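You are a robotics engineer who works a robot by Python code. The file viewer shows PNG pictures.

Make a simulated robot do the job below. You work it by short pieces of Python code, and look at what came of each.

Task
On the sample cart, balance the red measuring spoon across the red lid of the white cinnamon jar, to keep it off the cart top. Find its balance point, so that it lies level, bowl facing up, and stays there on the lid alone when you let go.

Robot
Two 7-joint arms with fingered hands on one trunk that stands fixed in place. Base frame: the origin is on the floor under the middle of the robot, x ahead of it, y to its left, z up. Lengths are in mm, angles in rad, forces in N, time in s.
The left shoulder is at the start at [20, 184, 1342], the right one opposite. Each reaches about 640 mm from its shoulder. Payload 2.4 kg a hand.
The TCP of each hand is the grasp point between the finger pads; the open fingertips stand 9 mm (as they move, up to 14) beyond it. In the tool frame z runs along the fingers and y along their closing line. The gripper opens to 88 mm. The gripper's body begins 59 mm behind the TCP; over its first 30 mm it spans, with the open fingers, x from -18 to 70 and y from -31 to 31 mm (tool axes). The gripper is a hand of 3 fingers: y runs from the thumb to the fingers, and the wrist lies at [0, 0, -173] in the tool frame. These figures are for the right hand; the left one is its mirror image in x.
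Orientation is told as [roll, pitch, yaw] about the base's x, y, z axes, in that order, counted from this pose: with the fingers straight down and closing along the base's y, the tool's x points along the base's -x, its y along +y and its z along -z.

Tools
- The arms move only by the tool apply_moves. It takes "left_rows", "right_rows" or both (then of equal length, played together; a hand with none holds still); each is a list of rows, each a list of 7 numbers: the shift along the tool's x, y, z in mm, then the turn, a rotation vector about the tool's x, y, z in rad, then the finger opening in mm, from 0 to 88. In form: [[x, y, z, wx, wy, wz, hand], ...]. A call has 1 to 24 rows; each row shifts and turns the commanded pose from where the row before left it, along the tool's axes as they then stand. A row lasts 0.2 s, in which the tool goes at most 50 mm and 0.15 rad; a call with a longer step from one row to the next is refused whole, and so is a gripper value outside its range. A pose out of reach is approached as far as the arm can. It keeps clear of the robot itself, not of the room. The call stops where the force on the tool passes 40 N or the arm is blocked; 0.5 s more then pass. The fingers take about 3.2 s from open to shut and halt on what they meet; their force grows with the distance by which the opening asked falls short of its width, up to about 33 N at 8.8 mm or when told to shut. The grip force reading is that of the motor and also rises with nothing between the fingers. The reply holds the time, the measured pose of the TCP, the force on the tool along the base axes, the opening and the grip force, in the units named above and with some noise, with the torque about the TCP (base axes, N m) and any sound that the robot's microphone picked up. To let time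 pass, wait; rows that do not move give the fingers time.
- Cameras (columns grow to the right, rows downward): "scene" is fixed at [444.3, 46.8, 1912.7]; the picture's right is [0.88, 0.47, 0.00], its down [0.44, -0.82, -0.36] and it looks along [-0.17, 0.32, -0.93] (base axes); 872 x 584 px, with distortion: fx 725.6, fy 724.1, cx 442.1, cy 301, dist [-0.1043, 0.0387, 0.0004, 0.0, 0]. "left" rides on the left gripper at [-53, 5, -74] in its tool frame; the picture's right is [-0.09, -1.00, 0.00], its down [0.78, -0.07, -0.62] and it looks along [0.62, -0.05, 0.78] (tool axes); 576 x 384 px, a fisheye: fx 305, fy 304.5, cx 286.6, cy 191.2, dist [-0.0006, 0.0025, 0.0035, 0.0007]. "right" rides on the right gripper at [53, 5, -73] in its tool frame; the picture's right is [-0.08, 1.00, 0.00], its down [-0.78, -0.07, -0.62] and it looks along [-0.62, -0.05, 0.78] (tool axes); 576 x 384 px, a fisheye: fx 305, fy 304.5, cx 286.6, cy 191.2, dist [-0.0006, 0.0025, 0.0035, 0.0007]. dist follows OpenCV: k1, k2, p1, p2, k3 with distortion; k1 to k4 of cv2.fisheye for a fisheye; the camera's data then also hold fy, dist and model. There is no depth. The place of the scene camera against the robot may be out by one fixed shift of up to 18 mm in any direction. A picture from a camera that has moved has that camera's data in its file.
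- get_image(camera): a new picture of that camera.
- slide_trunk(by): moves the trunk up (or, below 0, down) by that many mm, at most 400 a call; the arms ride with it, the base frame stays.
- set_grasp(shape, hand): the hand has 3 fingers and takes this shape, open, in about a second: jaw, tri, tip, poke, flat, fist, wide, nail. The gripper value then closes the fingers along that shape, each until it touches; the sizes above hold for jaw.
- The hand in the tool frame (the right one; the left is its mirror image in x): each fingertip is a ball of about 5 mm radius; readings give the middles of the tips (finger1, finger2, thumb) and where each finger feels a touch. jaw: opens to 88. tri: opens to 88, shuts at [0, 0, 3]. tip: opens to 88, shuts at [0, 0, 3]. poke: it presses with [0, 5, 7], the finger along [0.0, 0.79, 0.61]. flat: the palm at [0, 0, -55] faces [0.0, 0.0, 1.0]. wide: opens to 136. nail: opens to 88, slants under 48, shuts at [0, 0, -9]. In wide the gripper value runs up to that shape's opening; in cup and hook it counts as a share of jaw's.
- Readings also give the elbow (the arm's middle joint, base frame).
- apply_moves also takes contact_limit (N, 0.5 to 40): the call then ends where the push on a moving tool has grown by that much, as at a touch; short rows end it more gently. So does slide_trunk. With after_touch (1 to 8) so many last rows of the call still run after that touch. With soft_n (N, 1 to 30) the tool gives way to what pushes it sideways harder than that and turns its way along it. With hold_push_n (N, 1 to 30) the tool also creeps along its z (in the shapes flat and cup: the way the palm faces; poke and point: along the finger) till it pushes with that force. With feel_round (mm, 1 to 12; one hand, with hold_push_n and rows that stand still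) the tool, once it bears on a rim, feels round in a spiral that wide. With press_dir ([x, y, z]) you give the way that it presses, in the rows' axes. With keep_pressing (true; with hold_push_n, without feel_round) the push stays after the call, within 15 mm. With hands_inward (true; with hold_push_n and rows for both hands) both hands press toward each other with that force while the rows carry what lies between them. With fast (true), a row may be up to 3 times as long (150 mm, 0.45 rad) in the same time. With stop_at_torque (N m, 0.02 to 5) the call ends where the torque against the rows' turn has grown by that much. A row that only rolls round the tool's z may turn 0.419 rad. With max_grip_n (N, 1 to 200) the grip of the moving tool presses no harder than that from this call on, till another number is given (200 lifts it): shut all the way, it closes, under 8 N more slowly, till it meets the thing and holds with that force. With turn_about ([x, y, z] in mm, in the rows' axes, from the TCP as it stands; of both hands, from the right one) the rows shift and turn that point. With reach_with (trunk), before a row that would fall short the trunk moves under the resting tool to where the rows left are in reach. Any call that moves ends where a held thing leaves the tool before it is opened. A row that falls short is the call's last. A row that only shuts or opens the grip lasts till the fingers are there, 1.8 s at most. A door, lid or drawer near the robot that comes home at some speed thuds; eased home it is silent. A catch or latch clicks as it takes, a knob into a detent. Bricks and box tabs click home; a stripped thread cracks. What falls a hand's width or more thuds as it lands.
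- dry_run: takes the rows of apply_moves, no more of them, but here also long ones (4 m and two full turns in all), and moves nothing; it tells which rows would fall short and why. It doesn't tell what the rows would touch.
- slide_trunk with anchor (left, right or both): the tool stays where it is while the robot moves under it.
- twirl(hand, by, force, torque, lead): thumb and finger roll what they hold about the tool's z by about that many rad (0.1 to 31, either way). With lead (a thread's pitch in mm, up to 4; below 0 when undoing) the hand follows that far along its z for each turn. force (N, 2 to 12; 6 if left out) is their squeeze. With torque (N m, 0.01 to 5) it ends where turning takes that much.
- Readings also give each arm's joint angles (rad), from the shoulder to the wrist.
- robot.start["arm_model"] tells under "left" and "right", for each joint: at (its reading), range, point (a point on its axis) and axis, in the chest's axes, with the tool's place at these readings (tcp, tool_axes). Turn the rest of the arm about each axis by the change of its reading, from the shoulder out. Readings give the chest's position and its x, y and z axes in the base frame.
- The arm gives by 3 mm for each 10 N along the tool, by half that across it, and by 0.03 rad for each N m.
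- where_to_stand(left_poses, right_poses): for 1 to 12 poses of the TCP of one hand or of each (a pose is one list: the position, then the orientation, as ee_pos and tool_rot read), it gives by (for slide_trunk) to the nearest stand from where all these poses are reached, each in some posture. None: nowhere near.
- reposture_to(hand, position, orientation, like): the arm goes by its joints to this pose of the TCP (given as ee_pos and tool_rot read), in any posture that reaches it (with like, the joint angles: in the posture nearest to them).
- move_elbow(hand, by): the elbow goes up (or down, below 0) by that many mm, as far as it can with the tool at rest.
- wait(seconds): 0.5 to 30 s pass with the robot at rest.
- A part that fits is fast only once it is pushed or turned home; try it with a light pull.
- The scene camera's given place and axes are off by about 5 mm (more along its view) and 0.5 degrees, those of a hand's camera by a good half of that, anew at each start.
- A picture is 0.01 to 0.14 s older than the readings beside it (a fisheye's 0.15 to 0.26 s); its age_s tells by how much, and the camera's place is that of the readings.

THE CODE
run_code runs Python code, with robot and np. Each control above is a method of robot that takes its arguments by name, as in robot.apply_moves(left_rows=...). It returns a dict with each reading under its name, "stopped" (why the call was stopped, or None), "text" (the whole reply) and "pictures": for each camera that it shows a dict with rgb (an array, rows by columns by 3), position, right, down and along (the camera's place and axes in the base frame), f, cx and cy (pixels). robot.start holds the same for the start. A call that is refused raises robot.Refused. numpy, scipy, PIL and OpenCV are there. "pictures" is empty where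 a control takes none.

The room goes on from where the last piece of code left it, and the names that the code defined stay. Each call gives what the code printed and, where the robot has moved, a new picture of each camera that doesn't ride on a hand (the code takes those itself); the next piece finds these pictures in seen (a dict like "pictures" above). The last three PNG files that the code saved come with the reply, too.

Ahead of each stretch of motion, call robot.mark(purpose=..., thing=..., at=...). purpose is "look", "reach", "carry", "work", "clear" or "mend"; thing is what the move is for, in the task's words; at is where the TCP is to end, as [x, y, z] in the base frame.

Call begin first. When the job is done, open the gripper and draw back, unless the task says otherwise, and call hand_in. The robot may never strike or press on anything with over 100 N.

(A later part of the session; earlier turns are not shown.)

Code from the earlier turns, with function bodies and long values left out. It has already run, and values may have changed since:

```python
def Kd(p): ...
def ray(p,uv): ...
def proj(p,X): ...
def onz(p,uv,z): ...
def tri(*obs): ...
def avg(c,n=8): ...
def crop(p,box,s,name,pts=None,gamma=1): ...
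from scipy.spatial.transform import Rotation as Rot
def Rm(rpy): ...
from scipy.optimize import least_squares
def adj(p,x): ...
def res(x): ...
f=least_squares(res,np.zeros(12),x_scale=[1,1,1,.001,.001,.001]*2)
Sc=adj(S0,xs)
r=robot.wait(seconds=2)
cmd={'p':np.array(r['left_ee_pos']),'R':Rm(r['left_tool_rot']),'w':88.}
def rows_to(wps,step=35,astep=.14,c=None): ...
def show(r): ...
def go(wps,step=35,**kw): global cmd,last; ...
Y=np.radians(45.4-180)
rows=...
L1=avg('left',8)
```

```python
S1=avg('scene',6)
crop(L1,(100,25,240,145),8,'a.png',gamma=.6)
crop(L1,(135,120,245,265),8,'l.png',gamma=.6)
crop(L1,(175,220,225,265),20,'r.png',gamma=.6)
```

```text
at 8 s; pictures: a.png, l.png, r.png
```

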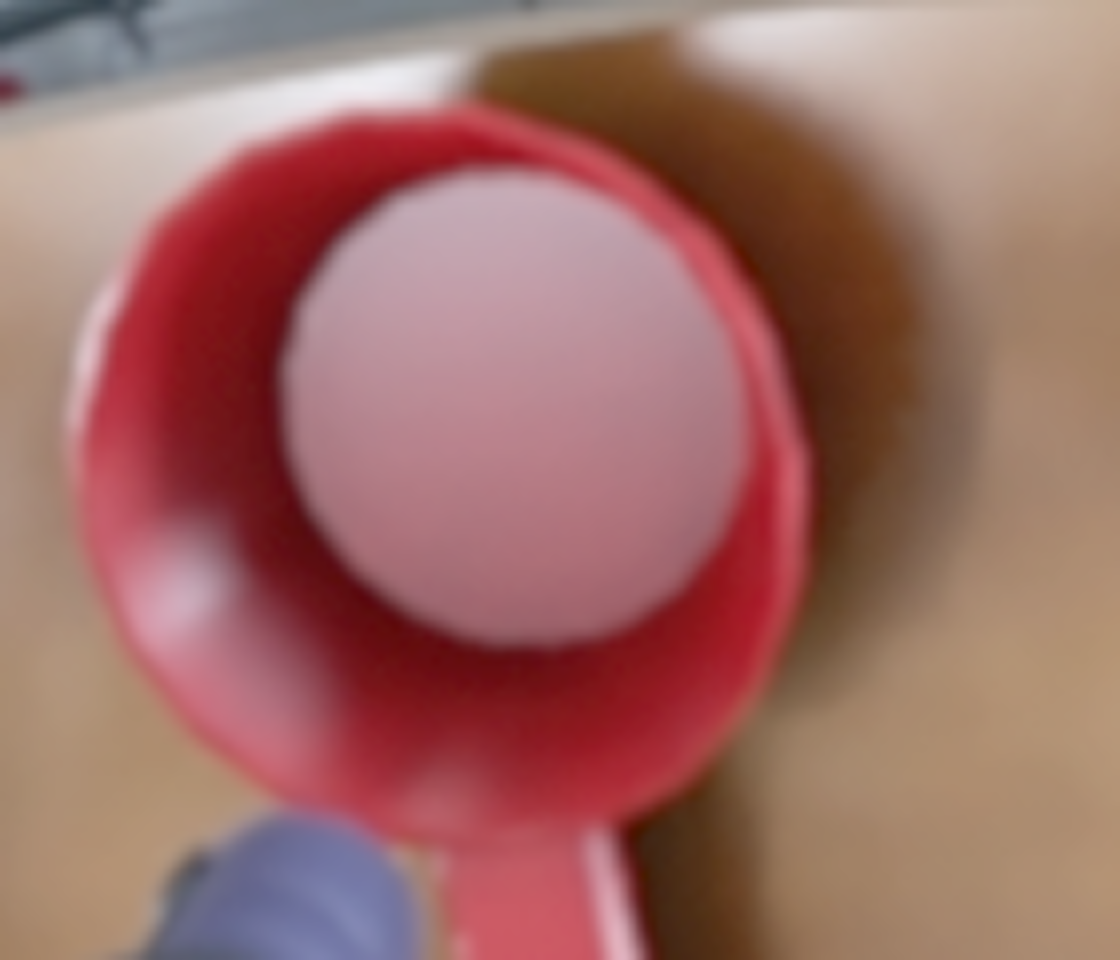

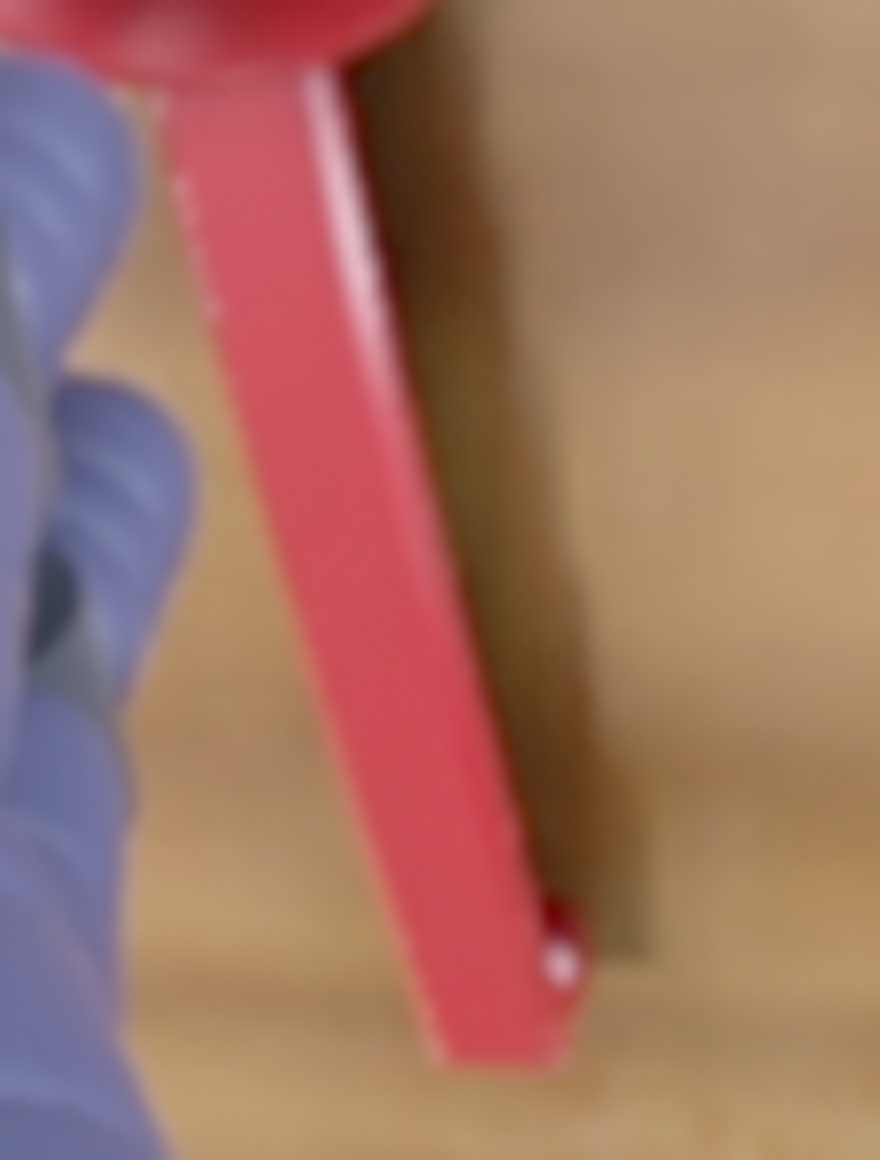

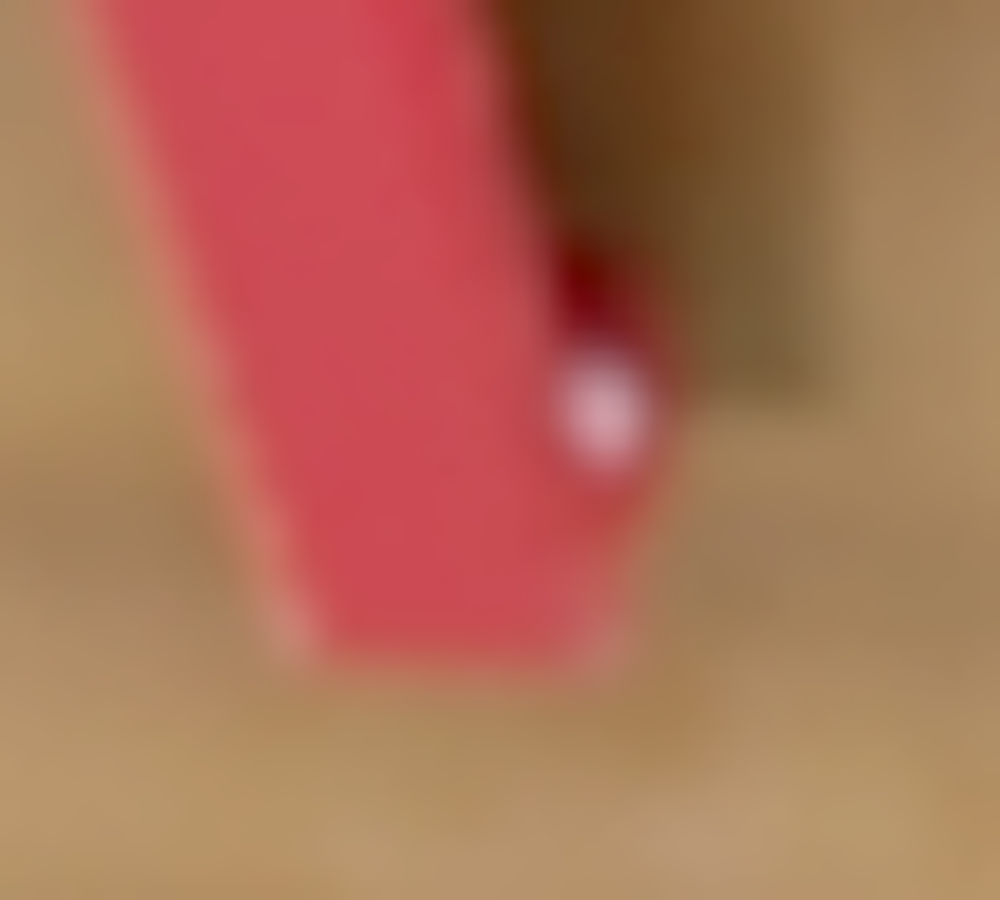

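```python
def px(o,s,pts): return np.array(o)+(np.array(pts,float)+.5)/s-.5
rimL=px((100,25),8,[(70,420),(85,320),(150,228),(240,152),(345,112),(475,103),(610,148),(715,225),(778,330),(810,460),(806,580),(770,690),(700,778),(625,825),(400,842),(200,745),(130,660),(85,550)])
floL=px((100,25),8,[(280,380),(320,262),(400,190),(500,165),(600,190),(690,270),(750,420),(720,530),(640,618),(530,648),(420,620),(320,520)])
rimS=px((480,285),8,[(108,390),(135,298),(215,235),(275,226),(350,243),(420,295),(455,410),(428,490),(360,548),(280,564),(200,543),(135,478)])
floS=px((480,285),8,[(160,420),(190,350),(270,318),(350,345),(385,430),(350,510),(190,500)])
def circ(p,uv,z):
    X=onz(p,uv,z)[:,:2];f=least_squares(lambda c:np.linalg.norm(X-c[:2],axis=1)-c[2],[*X.mean(0),20]);return f.x.round(2),f.fun.std().round(2)
for z in(1048,1052,1056,1060): print('rim',z,circ(L1,rimL,z),circ(Sc,rimS,z))
for z in(1030,1034,1038,1042): print('floor',z,circ(L1,floL,z),circ(Sc,floS,z))
for a,b in [((481,255),(378,62.5)),((650,244),(290,295)),((467,134),(566,142)),((614.3,304.5),(197.6,252.8))]: print(tri((Sc,a),(L1,b)))
X=np.array(last['left_ee_pos'])+np.array(last['left_fingertips'])@Rm(last['left_tool_rot']).T
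tips1=X;print(X,proj(Sc,X),proj(L1,X))
crop(S1,(490,260,560,320),12,'a.png',proj(Sc,X))
```

```text
rim 1048 (array([396.39, 335.07,  27.43]), np.float64(0.38)) (array([393.04, 337.52,  27.43]), np.float64(0.3))
rim 1052 (array([394.16, 335.55,  26.69]), np.float64(0.37)) (array([393.27, 336.15,  27.3 ]), np.float64(0.29))
rim 1056 (array([391.93, 336.03,  25.94]), np.float64(0.36)) (array([393.51, 334.77,  27.17]), np.float64(0.29))
rim 1060 (array([389.7 , 336.51,  25.2 ]), np.float64(0.35)) (array([393.75, 333.4 ,  27.04]), np.float64(0.29))
floor 1030 (array([396.76, 334.42,  18.62]), np.float64(0.2)) (array([393.21, 338.15,  18.12]), np.float64(0.25))
floor 1034 (array([394.76, 334.86,  18.17]), np.float64(0.2)) (array([393.44, 336.8 ,  18.04]), np.float64(0.25))
floor 1038 (array([392.77, 335.31,  17.72]), np.float64(0.19)) (array([393.67, 335.45,  17.96]), np.float64(0.25))
floor 1042 (array([390.77, 335.75,  17.27]), np.float64(0.19)) (array([393.9 , 334.1 ,  17.87]), np.float64(0.25))
(array([ 307.6,  409.3, 1053.7]), [1.6, 1.6])
(array([ 497.6,  541.9, 1030.7]), [1.4, 1.4])
(array([ 198.6,  586. , 1021.7]), [0.1, 0.1])
(array([ 487.7,  430.3, 1048.8]), [1.5, 1.5])
[[ 375.57318844  351.10830793 1117.97771868]
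 [ 387.69706285  361.55189471 1118.12991775]
 [ 320.85674718  429.47492392 1118.54741578]] [[512.31104501 298.31495526]
 [525.59508234 295.49312614]
 [500.22228237 225.08264607]] [[143.19065925 144.03103487]
 [151.94054779 185.04924751]
 [430.48504179 186.39898868]]
at 8 s; pictures: a.png
```

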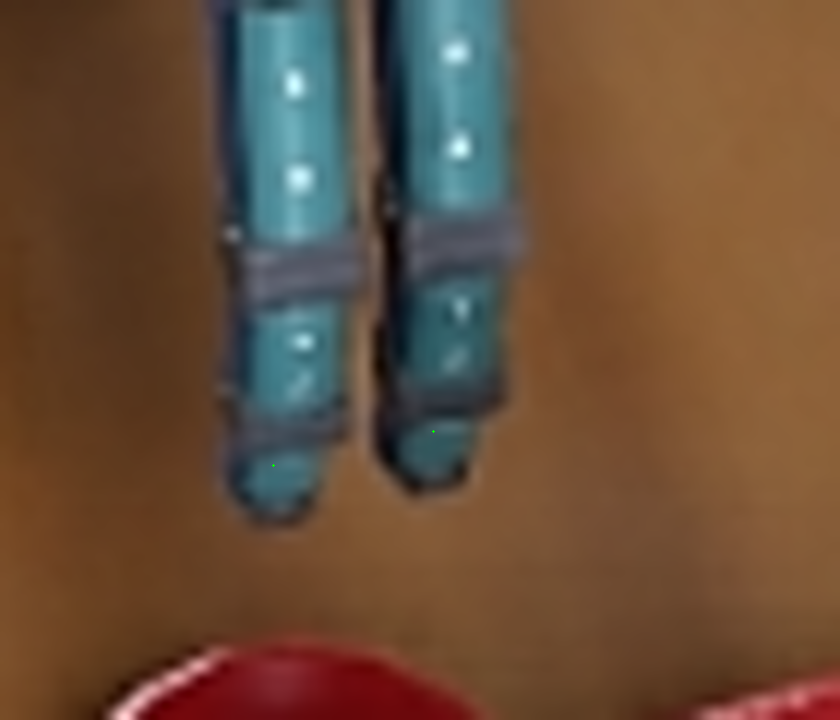

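```python
B=np.array([393.8,335.7]);a=np.radians(45.3);u=np.array([np.cos(a),np.sin(a)]);v=np.array([-u[1],u[0]])
def loc(X): X=np.atleast_2d(X);return np.c_[(X[:,:2]-B)@u,(X[:,:2]-B)@v].round(1).tolist()
for z in (1052,1049,1046,1043):
    print(z)
    print(' L far',loc(onz(L1,px((135,120),8,[(155,100),(215,335),(300,650),(435,1060)]),z)))
    print(' L near',loc(onz(L1,px((135,120),8,[(342,70),(415,420),(490,720),(540,900),(572,1066)]),z)))
    print(' L hl',loc(onz(L1,px((135,120),8,[(305,80),(360,340)]),z)))
    print(' S far',loc(onz(Sc,px((480,285),8,[(435,315),(700,232),(1060,122)]),z)))
    print(' S near',loc(onz(Sc,px((480,285),8,[(460,393),(750,308),(1010,235),(1092,195)]),z)))
print('foot',loc(onz(L1,px((175,220),20,[(555,235),(640,250),(685,350),(680,440)]),1033.5)),loc(onz(Sc,px((585,290),24,[(520,600),(600,615),(670,590)]),1033.5)))
def com(tw,th,w=13,L=134,foot=1):
    side=np.pi*(26+18.5)*np.hypot(19,8)*tw;bot=np.pi*18**2*tw;h=(L-25)*w*th;ft=foot*np.pi*5.5**2*(19-th)
    V=side+bot+h+ft;return round((h*(L+25)/2+ft*(L-6))/V,1),round(V/1000,1)
for tw in(1.5,2,2.5):
    print(tw,[com(tw,th) for th in(3,4,5,6,8)])
```

```text
1052
 L far [[26.7, -5.5], [46.3, -5.6], [76.6, -6.1], [127.3, -6.2]]
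 L near [[25.3, 9.1], [54.4, 8.8], [84.1, 8.8], [105.1, 8.9], [127.5, 7.3]]
 L hl [[25.9, 6.2], [47.2, 5.9]]
 S far [[27.0, 5.7], [71.5, 6.4], [132.9, 6.9]]
 S near [[26.4, -7.5], [74.5, -7.8], [118.2, -8.5], [133.1, -6.1]]
1049
 L far [[28.1, -7.0], [48.2, -7.1], [79.1, -7.7], [130.8, -7.8]]
 L near [[26.8, 7.9], [56.4, 7.5], [86.7, 7.5], [108.2, 7.6], [131.1, 6.1]]
 L hl [[27.4, 4.9], [49.1, 4.6]]
 S far [[27.7, 6.6], [72.3, 7.3], [134.0, 7.7]]
 S near [[27.1, -6.7], [75.4, -6.9], [119.2, -7.7], [134.2, -5.3]]
1046
 L far [[29.6, -8.6], [50.1, -8.7], [81.6, -9.2], [134.4, -9.4]]
 L near [[28.2, 6.6], [58.5, 6.3], [89.4, 6.3], [111.3, 6.4], [134.7, 4.8]]
 L hl [[28.8, 3.6], [51.0, 3.3]]
 S far [[28.4, 7.4], [73.2, 8.1], [135.1, 8.6]]
 S near [[27.8, -5.9], [76.3, -6.1], [120.2, -6.9], [135.3, -4.5]]
1043
 L far [[31.1, -10.1], [51.9, -10.2], [84.1, -10.8], [138.0, -10.9]]
 L near [[29.6, 5.4], [60.5, 5.0], [92.1, 5.0], [114.4, 5.1], [138.2, 3.5]]
 L hl [[30.3, 2.3], [52.9, 2.0]]
 S far [[29.1, 8.3], [74.1, 9.0], [136.1, 9.5]]
 S near [[28.5, -5.0], [77.1, -5.3], [121.2, -6.1], [136.4, -3.6]]
foot [[123.4, 1.5], [124.1, 4.9], [129.9, 5.6], [135.2, 4.4]] [[124.6, -4.4], [128.5, -6.4], [132.6, -6.2]]
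1.5 [(np.float64(45.8), np.float64(11.6)), (np.float64(48.9), np.float64(12.9)), (np.float64(51.4), np.float64(14.3)), (np.float64(53.5), np.float64(15.6)), (np.float64(56.8), np.float64(18.2))]
2 [(np.float64(39.2), np.float64(13.6)), (np.float64(42.5), np.float64(14.9)), (np.float64(45.2), np.float64(16.2)), (np.float64(47.6), np.float64(17.5)), (np.float64(51.3), np.float64(20.2))]
2.5 [(np.float64(34.3), np.float64(15.5)), (np.float64(37.6), np.float64(16.8)), (np.float64(40.4), np.float64(18.2)), (np.float64(42.8), np.float64(19.5)), (np.float64(46.8), np.float64(22.1))]
at 8 s; pictures: none, as the robot has not moved
```

```python
Y=np.radians(45.3-180)
go([([383,350,1094],[0,0,np.radians(-136)],78,2),([393.8,335.7,1074],[0,0,Y],74,2)])
r=robot.wait(seconds=15);show(r);tare=r['left_mean force']
L2=avg('left',5)
def ring(c,R,z,n=48): t=np.linspace(0,2*np.pi,n,endpoint=False);return np.c_[c[0]+R*np.cos(t),c[1]+R*np.sin(t),np.full(n,z)]
hd=[[*(B+u*s+v*t),1051.5] for s in np.linspace(27,132,15) for t in(-6.5,6.5)]
crop(L2,(0,0,576,384),2,'l.png',proj(L2,np.r_[ring(B,27,1052.5),ring(B,18,1035.5),hd]))
```

```text
stopped: None {'time': 9.5, 'ee_pos': [394.1, 335.3, 1075.5], 'tool_rot': [0.004, 0.001, -2.348], 'wrist_force': [0.5, 0.2, -0.2], 'torque': [0.03, -0.04, 0.03], 'width': 71.2, 'finger_force': 0.0, 'shape': 'jaw', 'fingertips': [[-8.0, 41.5, 3.8], [7.5, 41.7, 3.9], [0.2, -43.0, 3.2]], 'joint angles': [1.922, 0.483, 0.068, 1.154, -0.323, -0.759, -0.976], 'elbow': [228.3, 292.7, 1391.6], "left joints allow a turn about the tool's z of": [2.269, -4.712], 'chest position': [-0.2, -0.5, 1342.2]}
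stopped: None {'time': 24.5, 'ee_pos': [394.2, 335.5, 1075.5], 'tool_rot': [0.004, 0.001, -2.348], 'wrist_force': [-0.2, -0.1, 0.2], 'mean force': [-0.03, 0.03, -0.01], 'torque': [0.01, -0.01, 0.0], 'width': 72.4, 'finger_force': 0.1, 'shape': 'jaw', 'fingertips': [[-8.0, 42.3, 3.8], [7.5, 41.7, 3.7], [0.4, -43.4, 2.7]], 'joint angles': [1.922, 0.483, 0.068, 1.154, -0.325, -0.759, -0.976], 'elbow': [228.3, 292.7, 1391.6], 'chest position': [0.0, -0.5, 1342.2]}
at 25 s; pictures: scene, l.png
```

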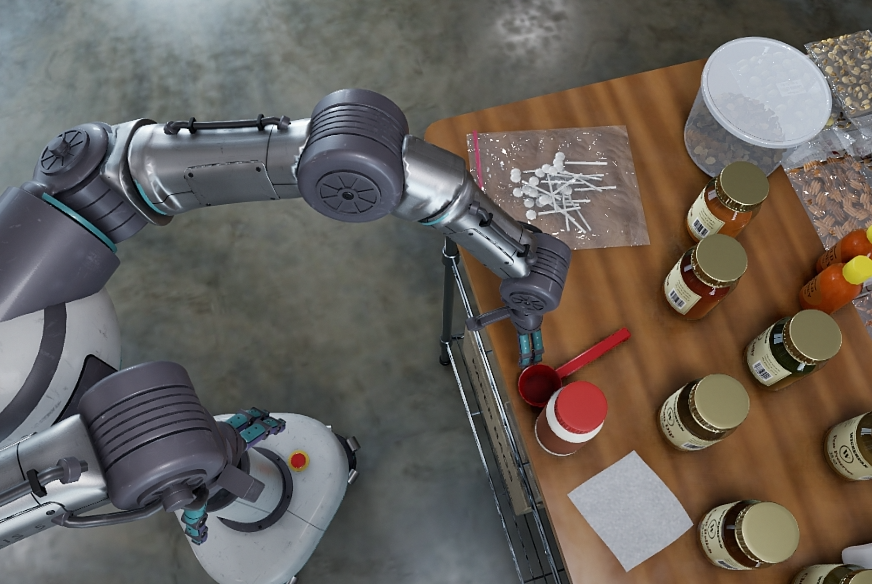

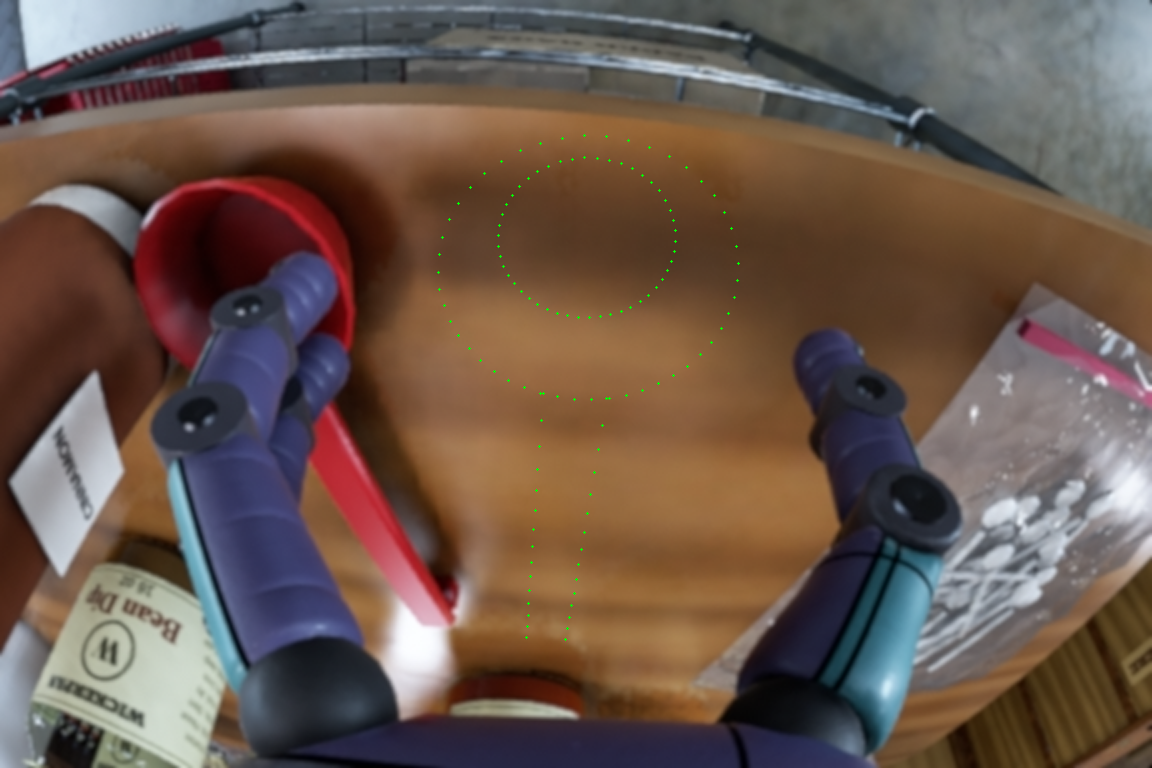

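```python
print(last['text'][-400:]);print(r['text'][-300:])
S2=avg('scene',8);L2=avg('left',6);R2=avg('right',6)
crop(S2,(500,310,650,465),7,'a.png',gamma=.6)
crop(L2,(50,75,250,325),5,'l.png',gamma=.6)
crop(R2,(420,80,560,260),6,'r.png',gamma=.7)
print(np.abs(S2['rgb'][410:460,530:610].astype(float)-S1['rgb'][410:460,530:610]).mean())
```

```text
ertips: [[8.3, 49.4, 4.0], [-8.1, 49.1, 3.9], [0.1, -50.0, 3.6]]
right_joint angles: [2.649, -0.059, 0.958, 1.463, -0.377, -1.349, -0.576]
right_elbow: [149.1, -149.5, 1544.1]
left joints allow a turn about the tool's z of: [2.269, -4.712]
trunk travel left (down, up): [-555.0, 275.0]
chest position: [-0.2, -0.5, 1342.2]
chest axes: [[1.0, 0.0, -0.0001], [0.0, 1.0, -0.0002], [0.0001, 0.0002, 1.0]]
9.1, 3.9], [0.1, -50.0, 3.6]]
right_joint angles: [2.649, -0.059, 0.958, 1.463, -0.377, -1.349, -0.576]
right_elbow: [149.1, -149.5, 1544.1]
trunk travel left (down, up): [-555.0, 275.0]
chest position: [0.0, -0.5, 1342.2]
chest axes: [[1.0, 0.0, -0.0003], [0.0, 1.0, -0.0001], [0.0003, 0.0001, 1.0]]
1.4779166666666668
at 25 s; pictures: a.png, l.png, r.png
```

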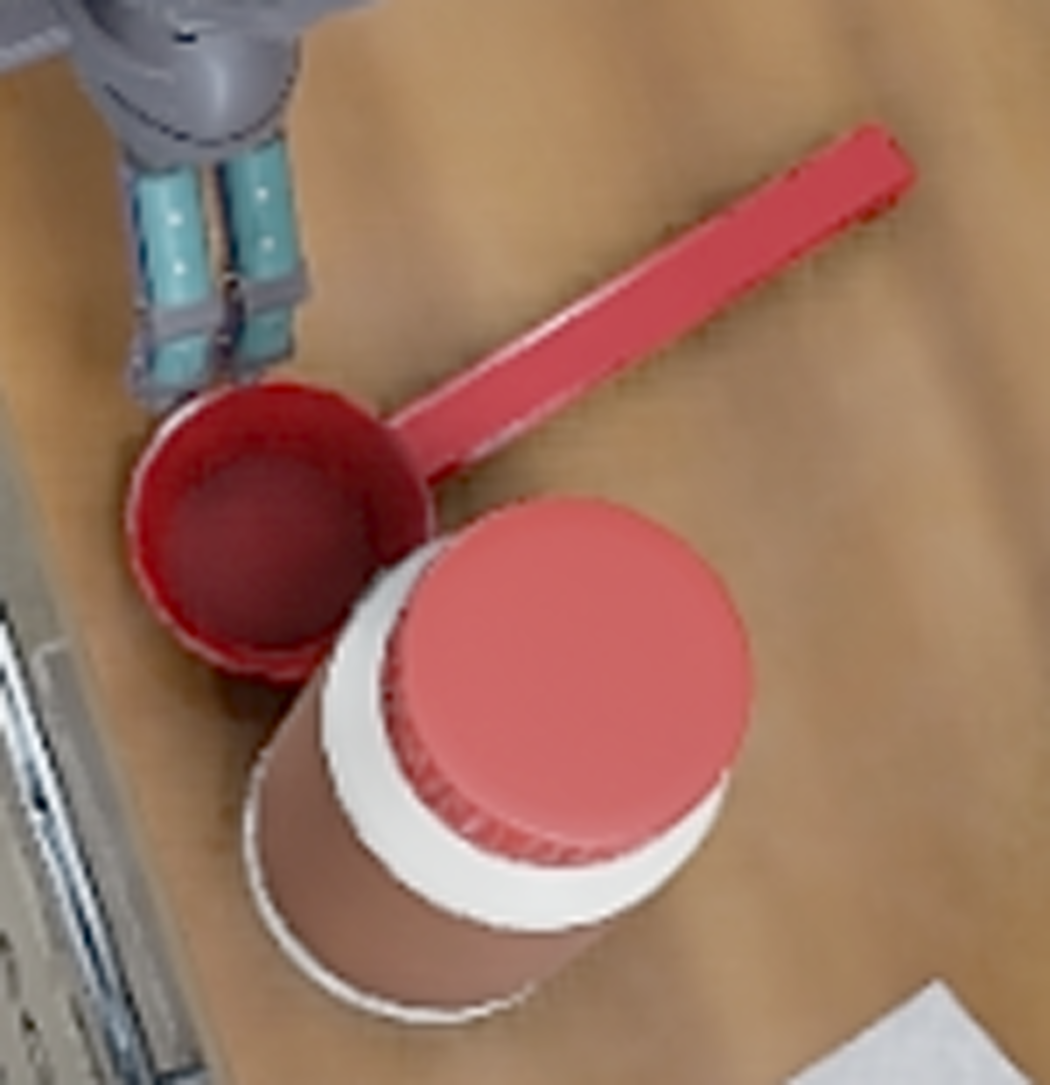

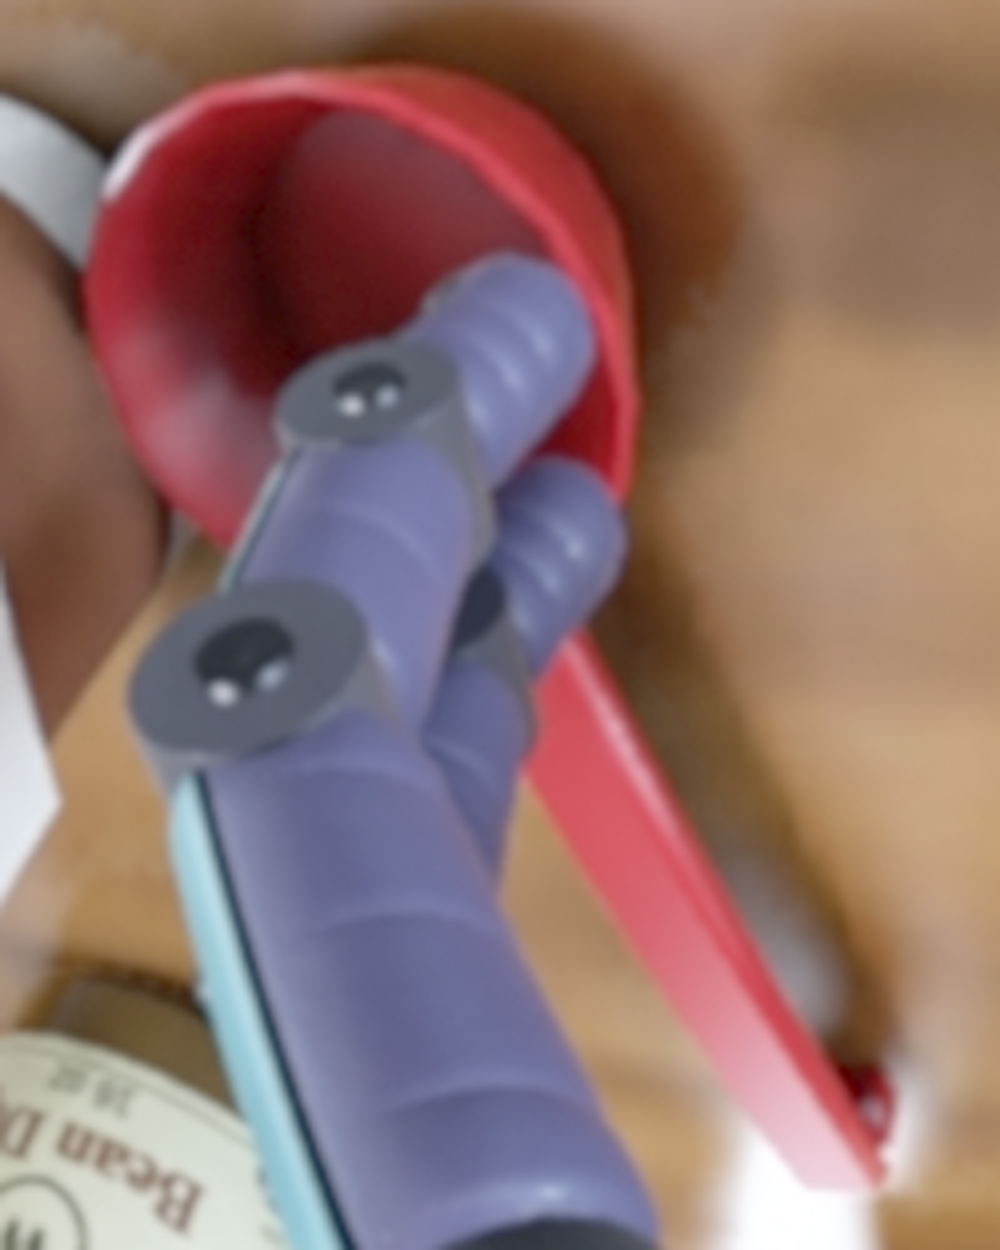

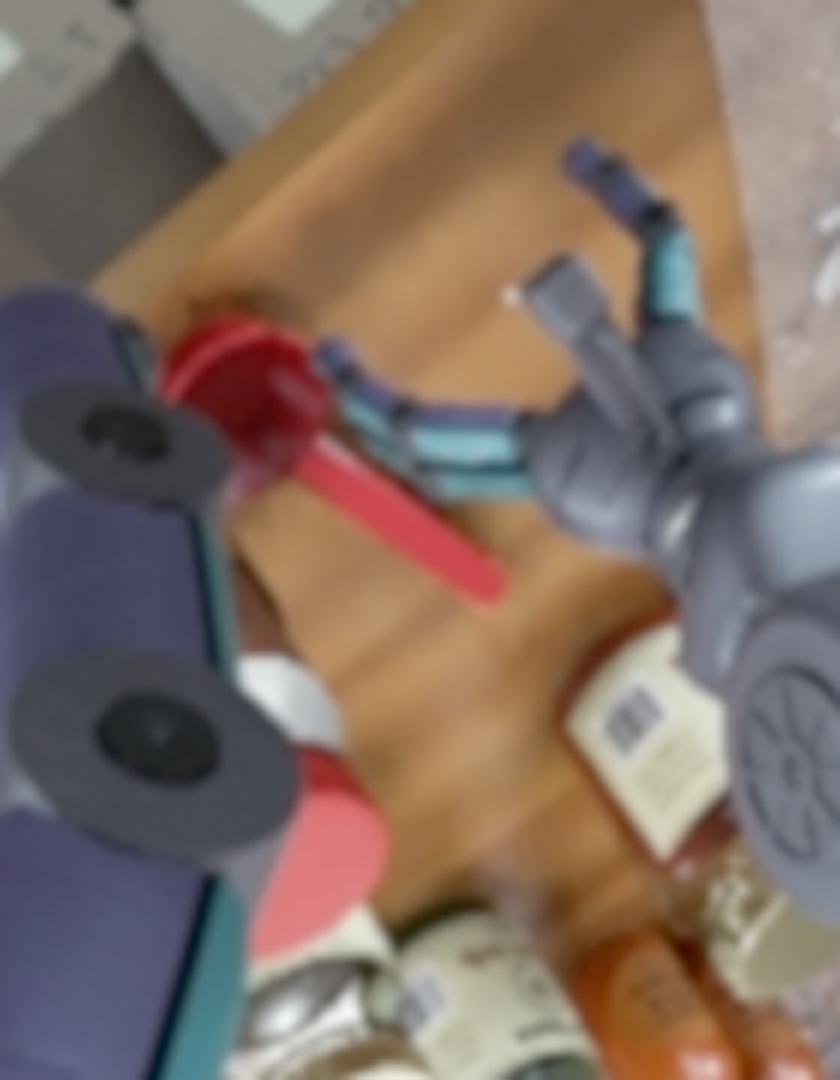

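```python
rimS2=px((500,310),7,[(127,520),(150,440),(225,388),(280,380),(340,392),(390,420),(435,520),(145,600),(205,660),(280,683)])
rimL2=px((50,75),5,[(84,290),(103,185),(140,125),(205,85),(295,68),(390,88),(485,155),(570,255),(637,405),(625,490),(100,370),(150,470),(215,545)])
for z in(1048,1052,1056,1060): print('rim',z,circ(L2,rimL2,z),circ(Sc,rimS2,z))
print('end',tri((Sc,px((500,310),7,(898,145))),(L2,px((50,75),5,(835,1190))),(adj(R2,f.x[6:]),px((420,80),6,(498,597)))))
lidS=px((500,310),7,[(402,660),(420,585),(470,525),(570,495),(660,520),(725,585),(754,680),(730,765),(670,825),(590,845),(500,822),(430,755)])
baseS=px((500,310),7,[(255,765),(243,830),(258,905),(310,975),(380,1014),(440,1024),(520,1005)])
shS=px((500,310),7,[(345,620),(322,710),(340,800),(400,880),(470,920),(550,930),(650,900),(720,820)])
print('base',circ(Sc,baseS,1035))
for z in(1120,1130,1140,1150,1160):print(z,'lid',circ(Sc,lidS,z),'sh',circ(Sc,shS,z))
lidR=px((420,80),6,[(302,790),(345,795),(378,822),(385,860),(360,905),(310,940),(255,957)])
R2c=adj(R2,f.x[6:])
for z in(1145,1150,1155,1160):
    c,_=circ(Sc,lidS,z);print(z,(np.linalg.norm(onz(R2c,lidR,z)[:,:2]-c[:2],axis=1)-c[2]).round(1))
print('baseL',onz(L2,[(25,94.5),(40,92),(55,96),(68,105)],1035),onz(L1,[(10,85),(25,87),(42,103),(53,130),(50,150)],1035))
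```

```text
rim 1048 (array([453.23, 291.94,  27.06]), np.float64(0.44)) (array([449.02, 292.7 ,  27.18]), np.float64(0.31))
rim 1052 (array([449.58, 292.  ,  25.97]), np.float64(0.43)) (array([449.  , 291.54,  27.06]), np.float64(0.31))
rim 1056 (array([445.93, 292.07,  24.89]), np.float64(0.41)) (array([448.98, 290.37,  26.93]), np.float64(0.31))
rim 1060 (array([442.27, 292.13,  23.8 ]), np.float64(0.39)) (array([448.95, 289.21,  26.8 ]), np.float64(0.31))
end (array([ 517.2,  407.2, 1048.7]), [1.2, 1.6, 0.9])
base (array([495.3 , 259.19,  32.35]), np.float64(0.07))
1120 lid (array([499.73, 273.35,  28.  ]), np.float64(0.15)) sh (array([496.65, 261.79,  32.88]), np.float64(0.09))
1130 lid (array([499.01, 270.42,  27.65]), np.float64(0.15)) sh (array([495.97, 259.  ,  32.46]), np.float64(0.09))
1140 lid (array([498.3 , 267.49,  27.29]), np.float64(0.14)) sh (array([495.3 , 256.22,  32.04]), np.float64(0.09))
1150 lid (array([497.59, 264.55,  26.93]), np.float64(0.14)) sh (array([494.63, 253.43,  31.62]), np.float64(0.09))
1160 lid (array([496.88, 261.62,  26.57]), np.float64(0.14)) sh (array([493.95, 250.65,  31.2 ]), np.float64(0.09))
1145 [-18.5  -5.   11.   24.   32.2  33.6  30.8]
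1150 [-17.7  -7.4   6.8  18.7  26.2  27.3  24.7]
1155 [-14.3  -8.4   3.1  13.6  20.2  21.   18.7]
1160 [-9.7 -7.7  0.2  8.8 14.3 14.6 12.7]
baseL [[ 479.83556393  233.51760451 1035.        ]
 [ 471.28723495  241.29207699 1035.        ]
 [ 466.37442053  249.97796192 1035.        ]
 [ 464.87786915  258.49471808 1035.        ]] [[ 473.37623494  235.70345997 1035.        ]
 [ 465.41887672  250.07490457 1035.        ]
 [ 466.95547765  268.85314473 1035.        ]
 [ 481.1436526   285.30093681 1035.        ]
 [ 500.56629691  288.51405348 1035.        ]]
at 25 s; pictures: none, as the robot has not moved
```

```python
for z in(1165,1168,1171,1174):
    c,_=circ(Sc,lidS,z);print(z,c,(np.linalg.norm(onz(R2c,lidR,z)[:,:2]-c[:2],axis=1)-c[2]).round(1))
print('edge',onz(L2,[(100,56),(200,52),(300,58),(400,72)],1033.5))
robot.mark(purpose='mend',thing='red measuring spoon: draw it clear of the cinnamon jar',at=[376,357.7,1049])
go([([411,327.8,1068],[0,0,Y],74,2),([413.5,326.6,1060],[0,0,Y],74,1),([413.5,326.6,1049],[0,0,Y],74,2)])
L3=avg('left',2)
crop(L3,(0,0,576,384),2,'l.png',proj(L3,ring([449.3,291.7],26.5,1052)))
```

```text
1165 [496.52 260.15  26.39] [-4.7 -5.5 -1.7  4.5  8.5  8.3  6.9]
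1168 [496.31 259.27  26.29] [-1.5 -3.6 -2.2  2.2  5.1  4.5  3.5]
1171 [496.09 258.39  26.18] [ 1.7 -1.3 -2.2  0.2  1.8  0.7  0.1]
1174 [495.88 257.52  26.07] [ 4.9  1.2 -1.7 -1.4 -1.4 -3.1 -3.1]
edge [[ 434.03361849  258.82051075 1033.5       ]
 [ 402.36647363  290.44688207 1033.5       ]
 [ 375.63897851  317.40919889 1033.5       ]
 [ 347.1505277   345.31228638 1033.5       ]]
stopped: None {'time': 26.0, 'ee_pos': [412.4, 327.3, 1049.3], 'tool_rot': [0.004, 0.001, -2.348], 'wrist_force': [-0.4, -0.5, 0.3], 'torque': [0.01, -0.03, -0.02], 'width': 72.4, 'finger_force': 0.1, 'shape': 'jaw', 'fingertips': [[-8.0, 42.3, 3.8], [7.5, 41.7, 3.7], [0.4, -43.4, 2.7]], 'joint angles': [1.752, 0.44, 0.134, 0.942, -0.286, -0.817, -0.988], 'elbow': [238.3, 283.5, 1358.1], "left joints allow a turn about the tool's z of": [2.269, -4.538], 'chest position': [0.0, -0.5, 1342.2]}
at 26 s; pictures: scene, l.png
```

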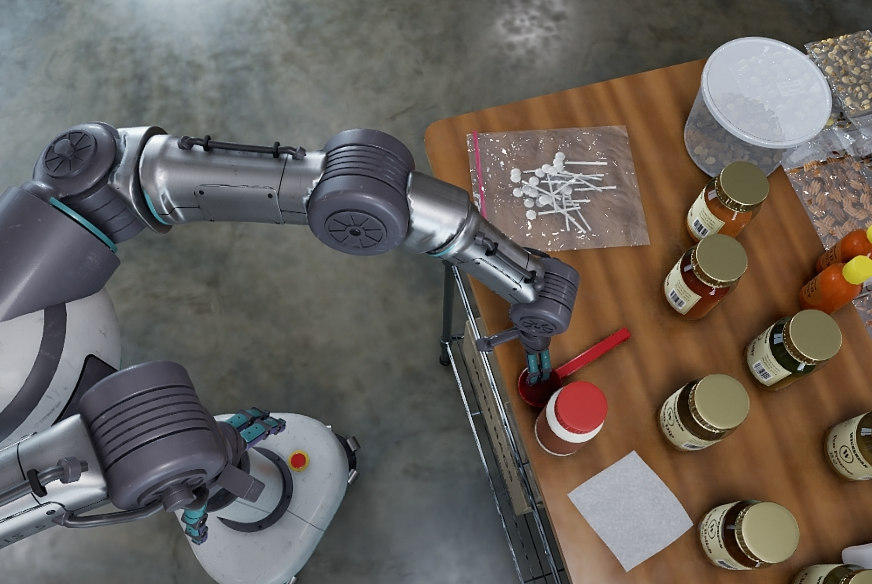

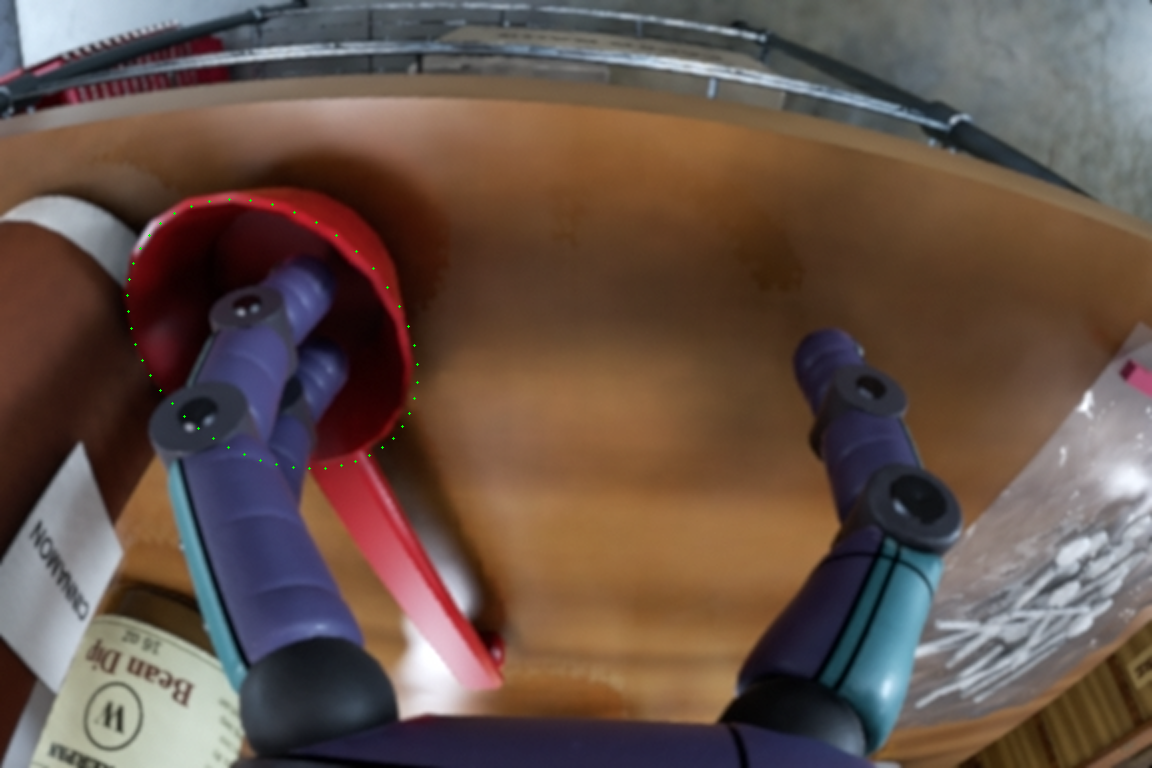

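```python
go([([377.5,360.5,1049],[0,0,Y],74,7),([381,357,1054],[0,0,Y],74,1),([386,352,1072],[0,0,Y],74,2)])
L4=avg('left',4);S4=avg('scene',3)
crop(L4,(0,0,576,384),2,'l.png',proj(L4,ring([418,320.5],26.5,1052)))
crop(S4,(490,300,650,420),7,'a.png',proj(Sc,ring([418,320.5],26.5,1052)),gamma=.6)
```

```text
stopped: None {'time': 28.4, 'ee_pos': [385.7, 351.0, 1069.7], 'tool_rot': [0.004, 0.001, -2.348], 'wrist_force': [-0.1, 0.7, -0.8], 'torque': [-0.01, 0.02, -0.01], 'width': 73.0, 'finger_force': 0.0, 'shape': 'jaw', 'fingertips': [[-8.0, 42.3, 3.8], [7.5, 41.7, 3.7], [0.4, -43.4, 2.7]], 'joint angles': [1.922, 0.532, 0.054, 1.161, -0.332, -0.745, -1.016], 'elbow': [221.4, 304.3, 1388.9], "left joints allow a turn about the tool's z of": [2.269, -4.712], 'chest position': [0.0, -0.6, 1342.2]}
at 28 s; pictures: scene, l.png, a.png
```

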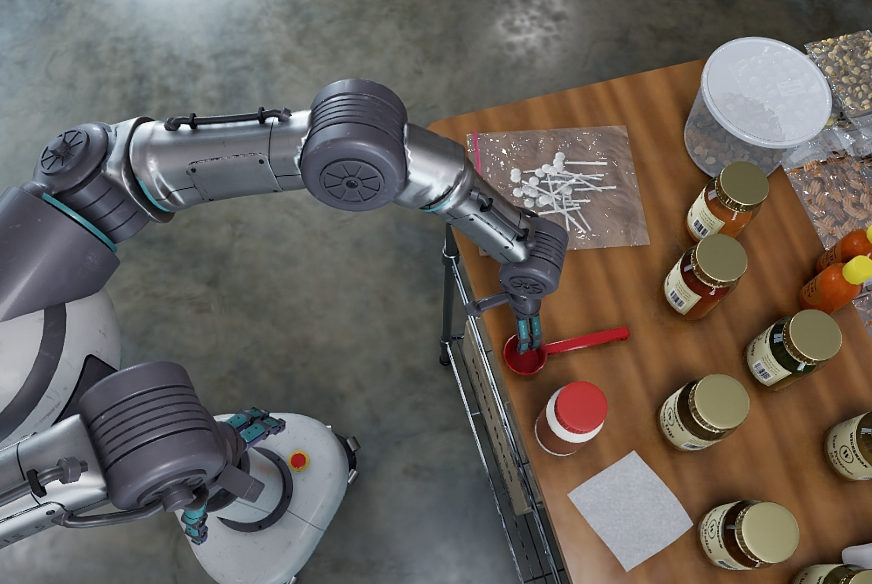

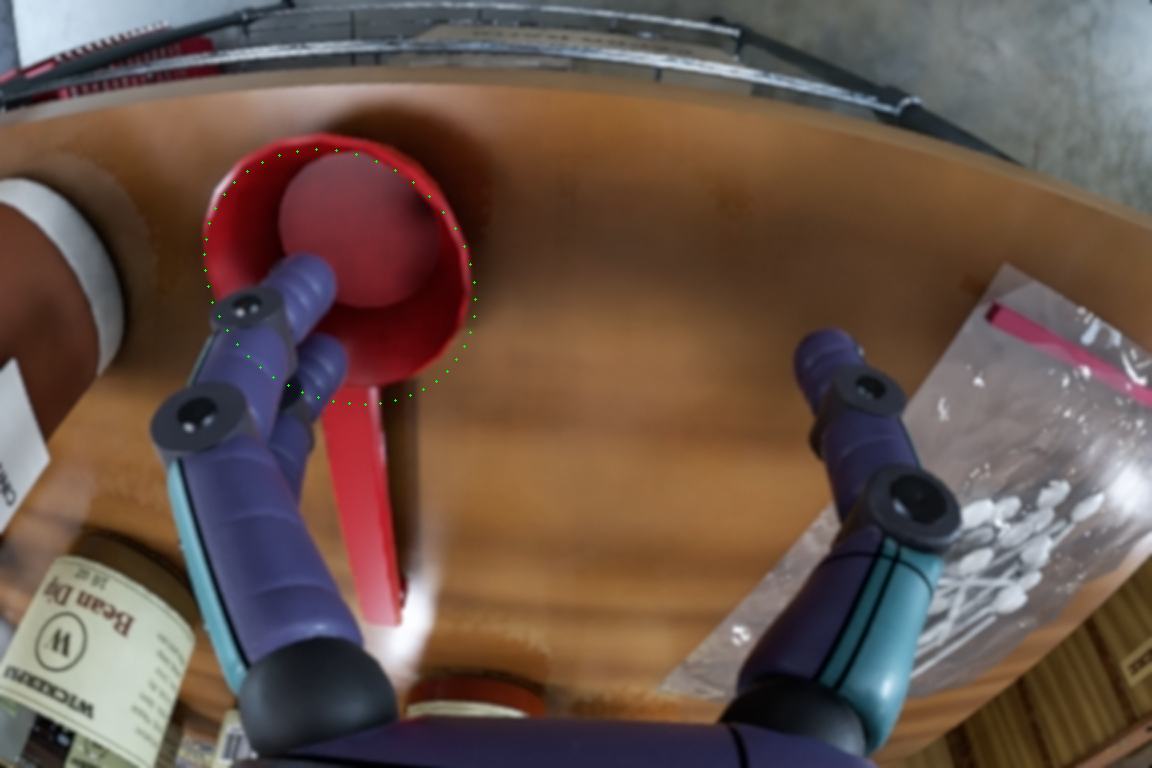

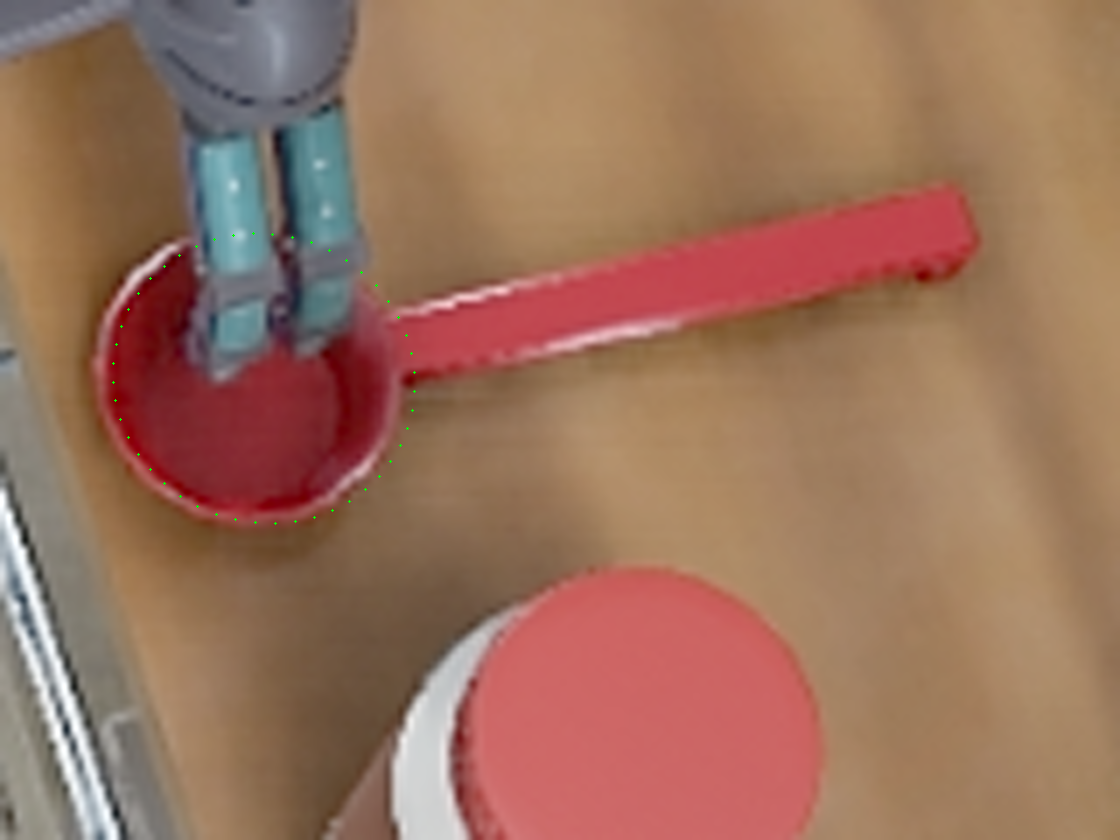

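```python
rimL4=px((0,0),2,[(203,235),(215,188),(238,162),(275,140),(322,133),(372,146),(420,180),(455,228),(472,280),(465,320),(443,355),(408,378),(212,292)])
floL4=px((0,0),2,[(279,220),(295,178),(340,153),(438,250),(415,291),(375,307),(340,302)])
for z in(1050,1052):print(circ(L4,rimL4,z))
for z in(1033,1035.5):print(circ(L4,floL4,z))
e=onz(L4,(191,312.5),1049);print(e,onz(Sc,px((490,300),7,(968,211)),1049))
B=np.array([415.8,318.5]);a=np.arctan2(*(e[:2]-B)[::-1]);print(np.degrees(a))
Y=np.radians(41-180)
robot.mark(purpose='reach',thing='red measuring spoon',at=[415.8,318.5,1050])
go([([410,325,1073],[0,0,Y],74,2),([416,318.5,1070],[0,0,Y],74,1)])
L5=avg('left',4)
crop(L5,(0,0,576,384),2,'l.png',proj(L5,np.r_[ring(B,26.5,1051),ring(B,18,1034.5)]))
```

```text
(array([417.45, 318.2 ,  26.47]), np.float64(0.25))
(array([416.03, 318.01,  25.9 ]), np.float64(0.24))
(array([417.01, 318.15,  17.45]), np.float64(0.07))
(array([415.53, 317.95,  17.05]), np.float64(0.07))
[ 512.61320032  404.53047033 1049.        ] [ 516.17205712  408.81833639 1049.        ]
41.62503919600383
stopped: None {'time': 29.5, 'ee_pos': [415.5, 317.0, 1070.1], 'tool_rot': [0.002, 0.0, -2.423], 'wrist_force': [0.8, -0.2, 0.7], 'torque': [-0.01, 0.02, 0.02], 'width': 73.0, 'finger_force': 0.0, 'shape': 'jaw', 'fingertips': [[-8.0, 42.3, 3.8], [7.5, 41.7, 3.7], [0.4, -43.4, 2.7]], 'joint angles': [1.831, 0.424, 0.127, 1.005, -0.311, -0.833, -1.019], 'elbow': [238.9, 277.5, 1373.6], "left joints allow a turn about the tool's z of": [2.269, -4.538], 'chest position': [-0.1, -0.5, 1342.2]}
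at 29 s; pictures: scene, l.png
```

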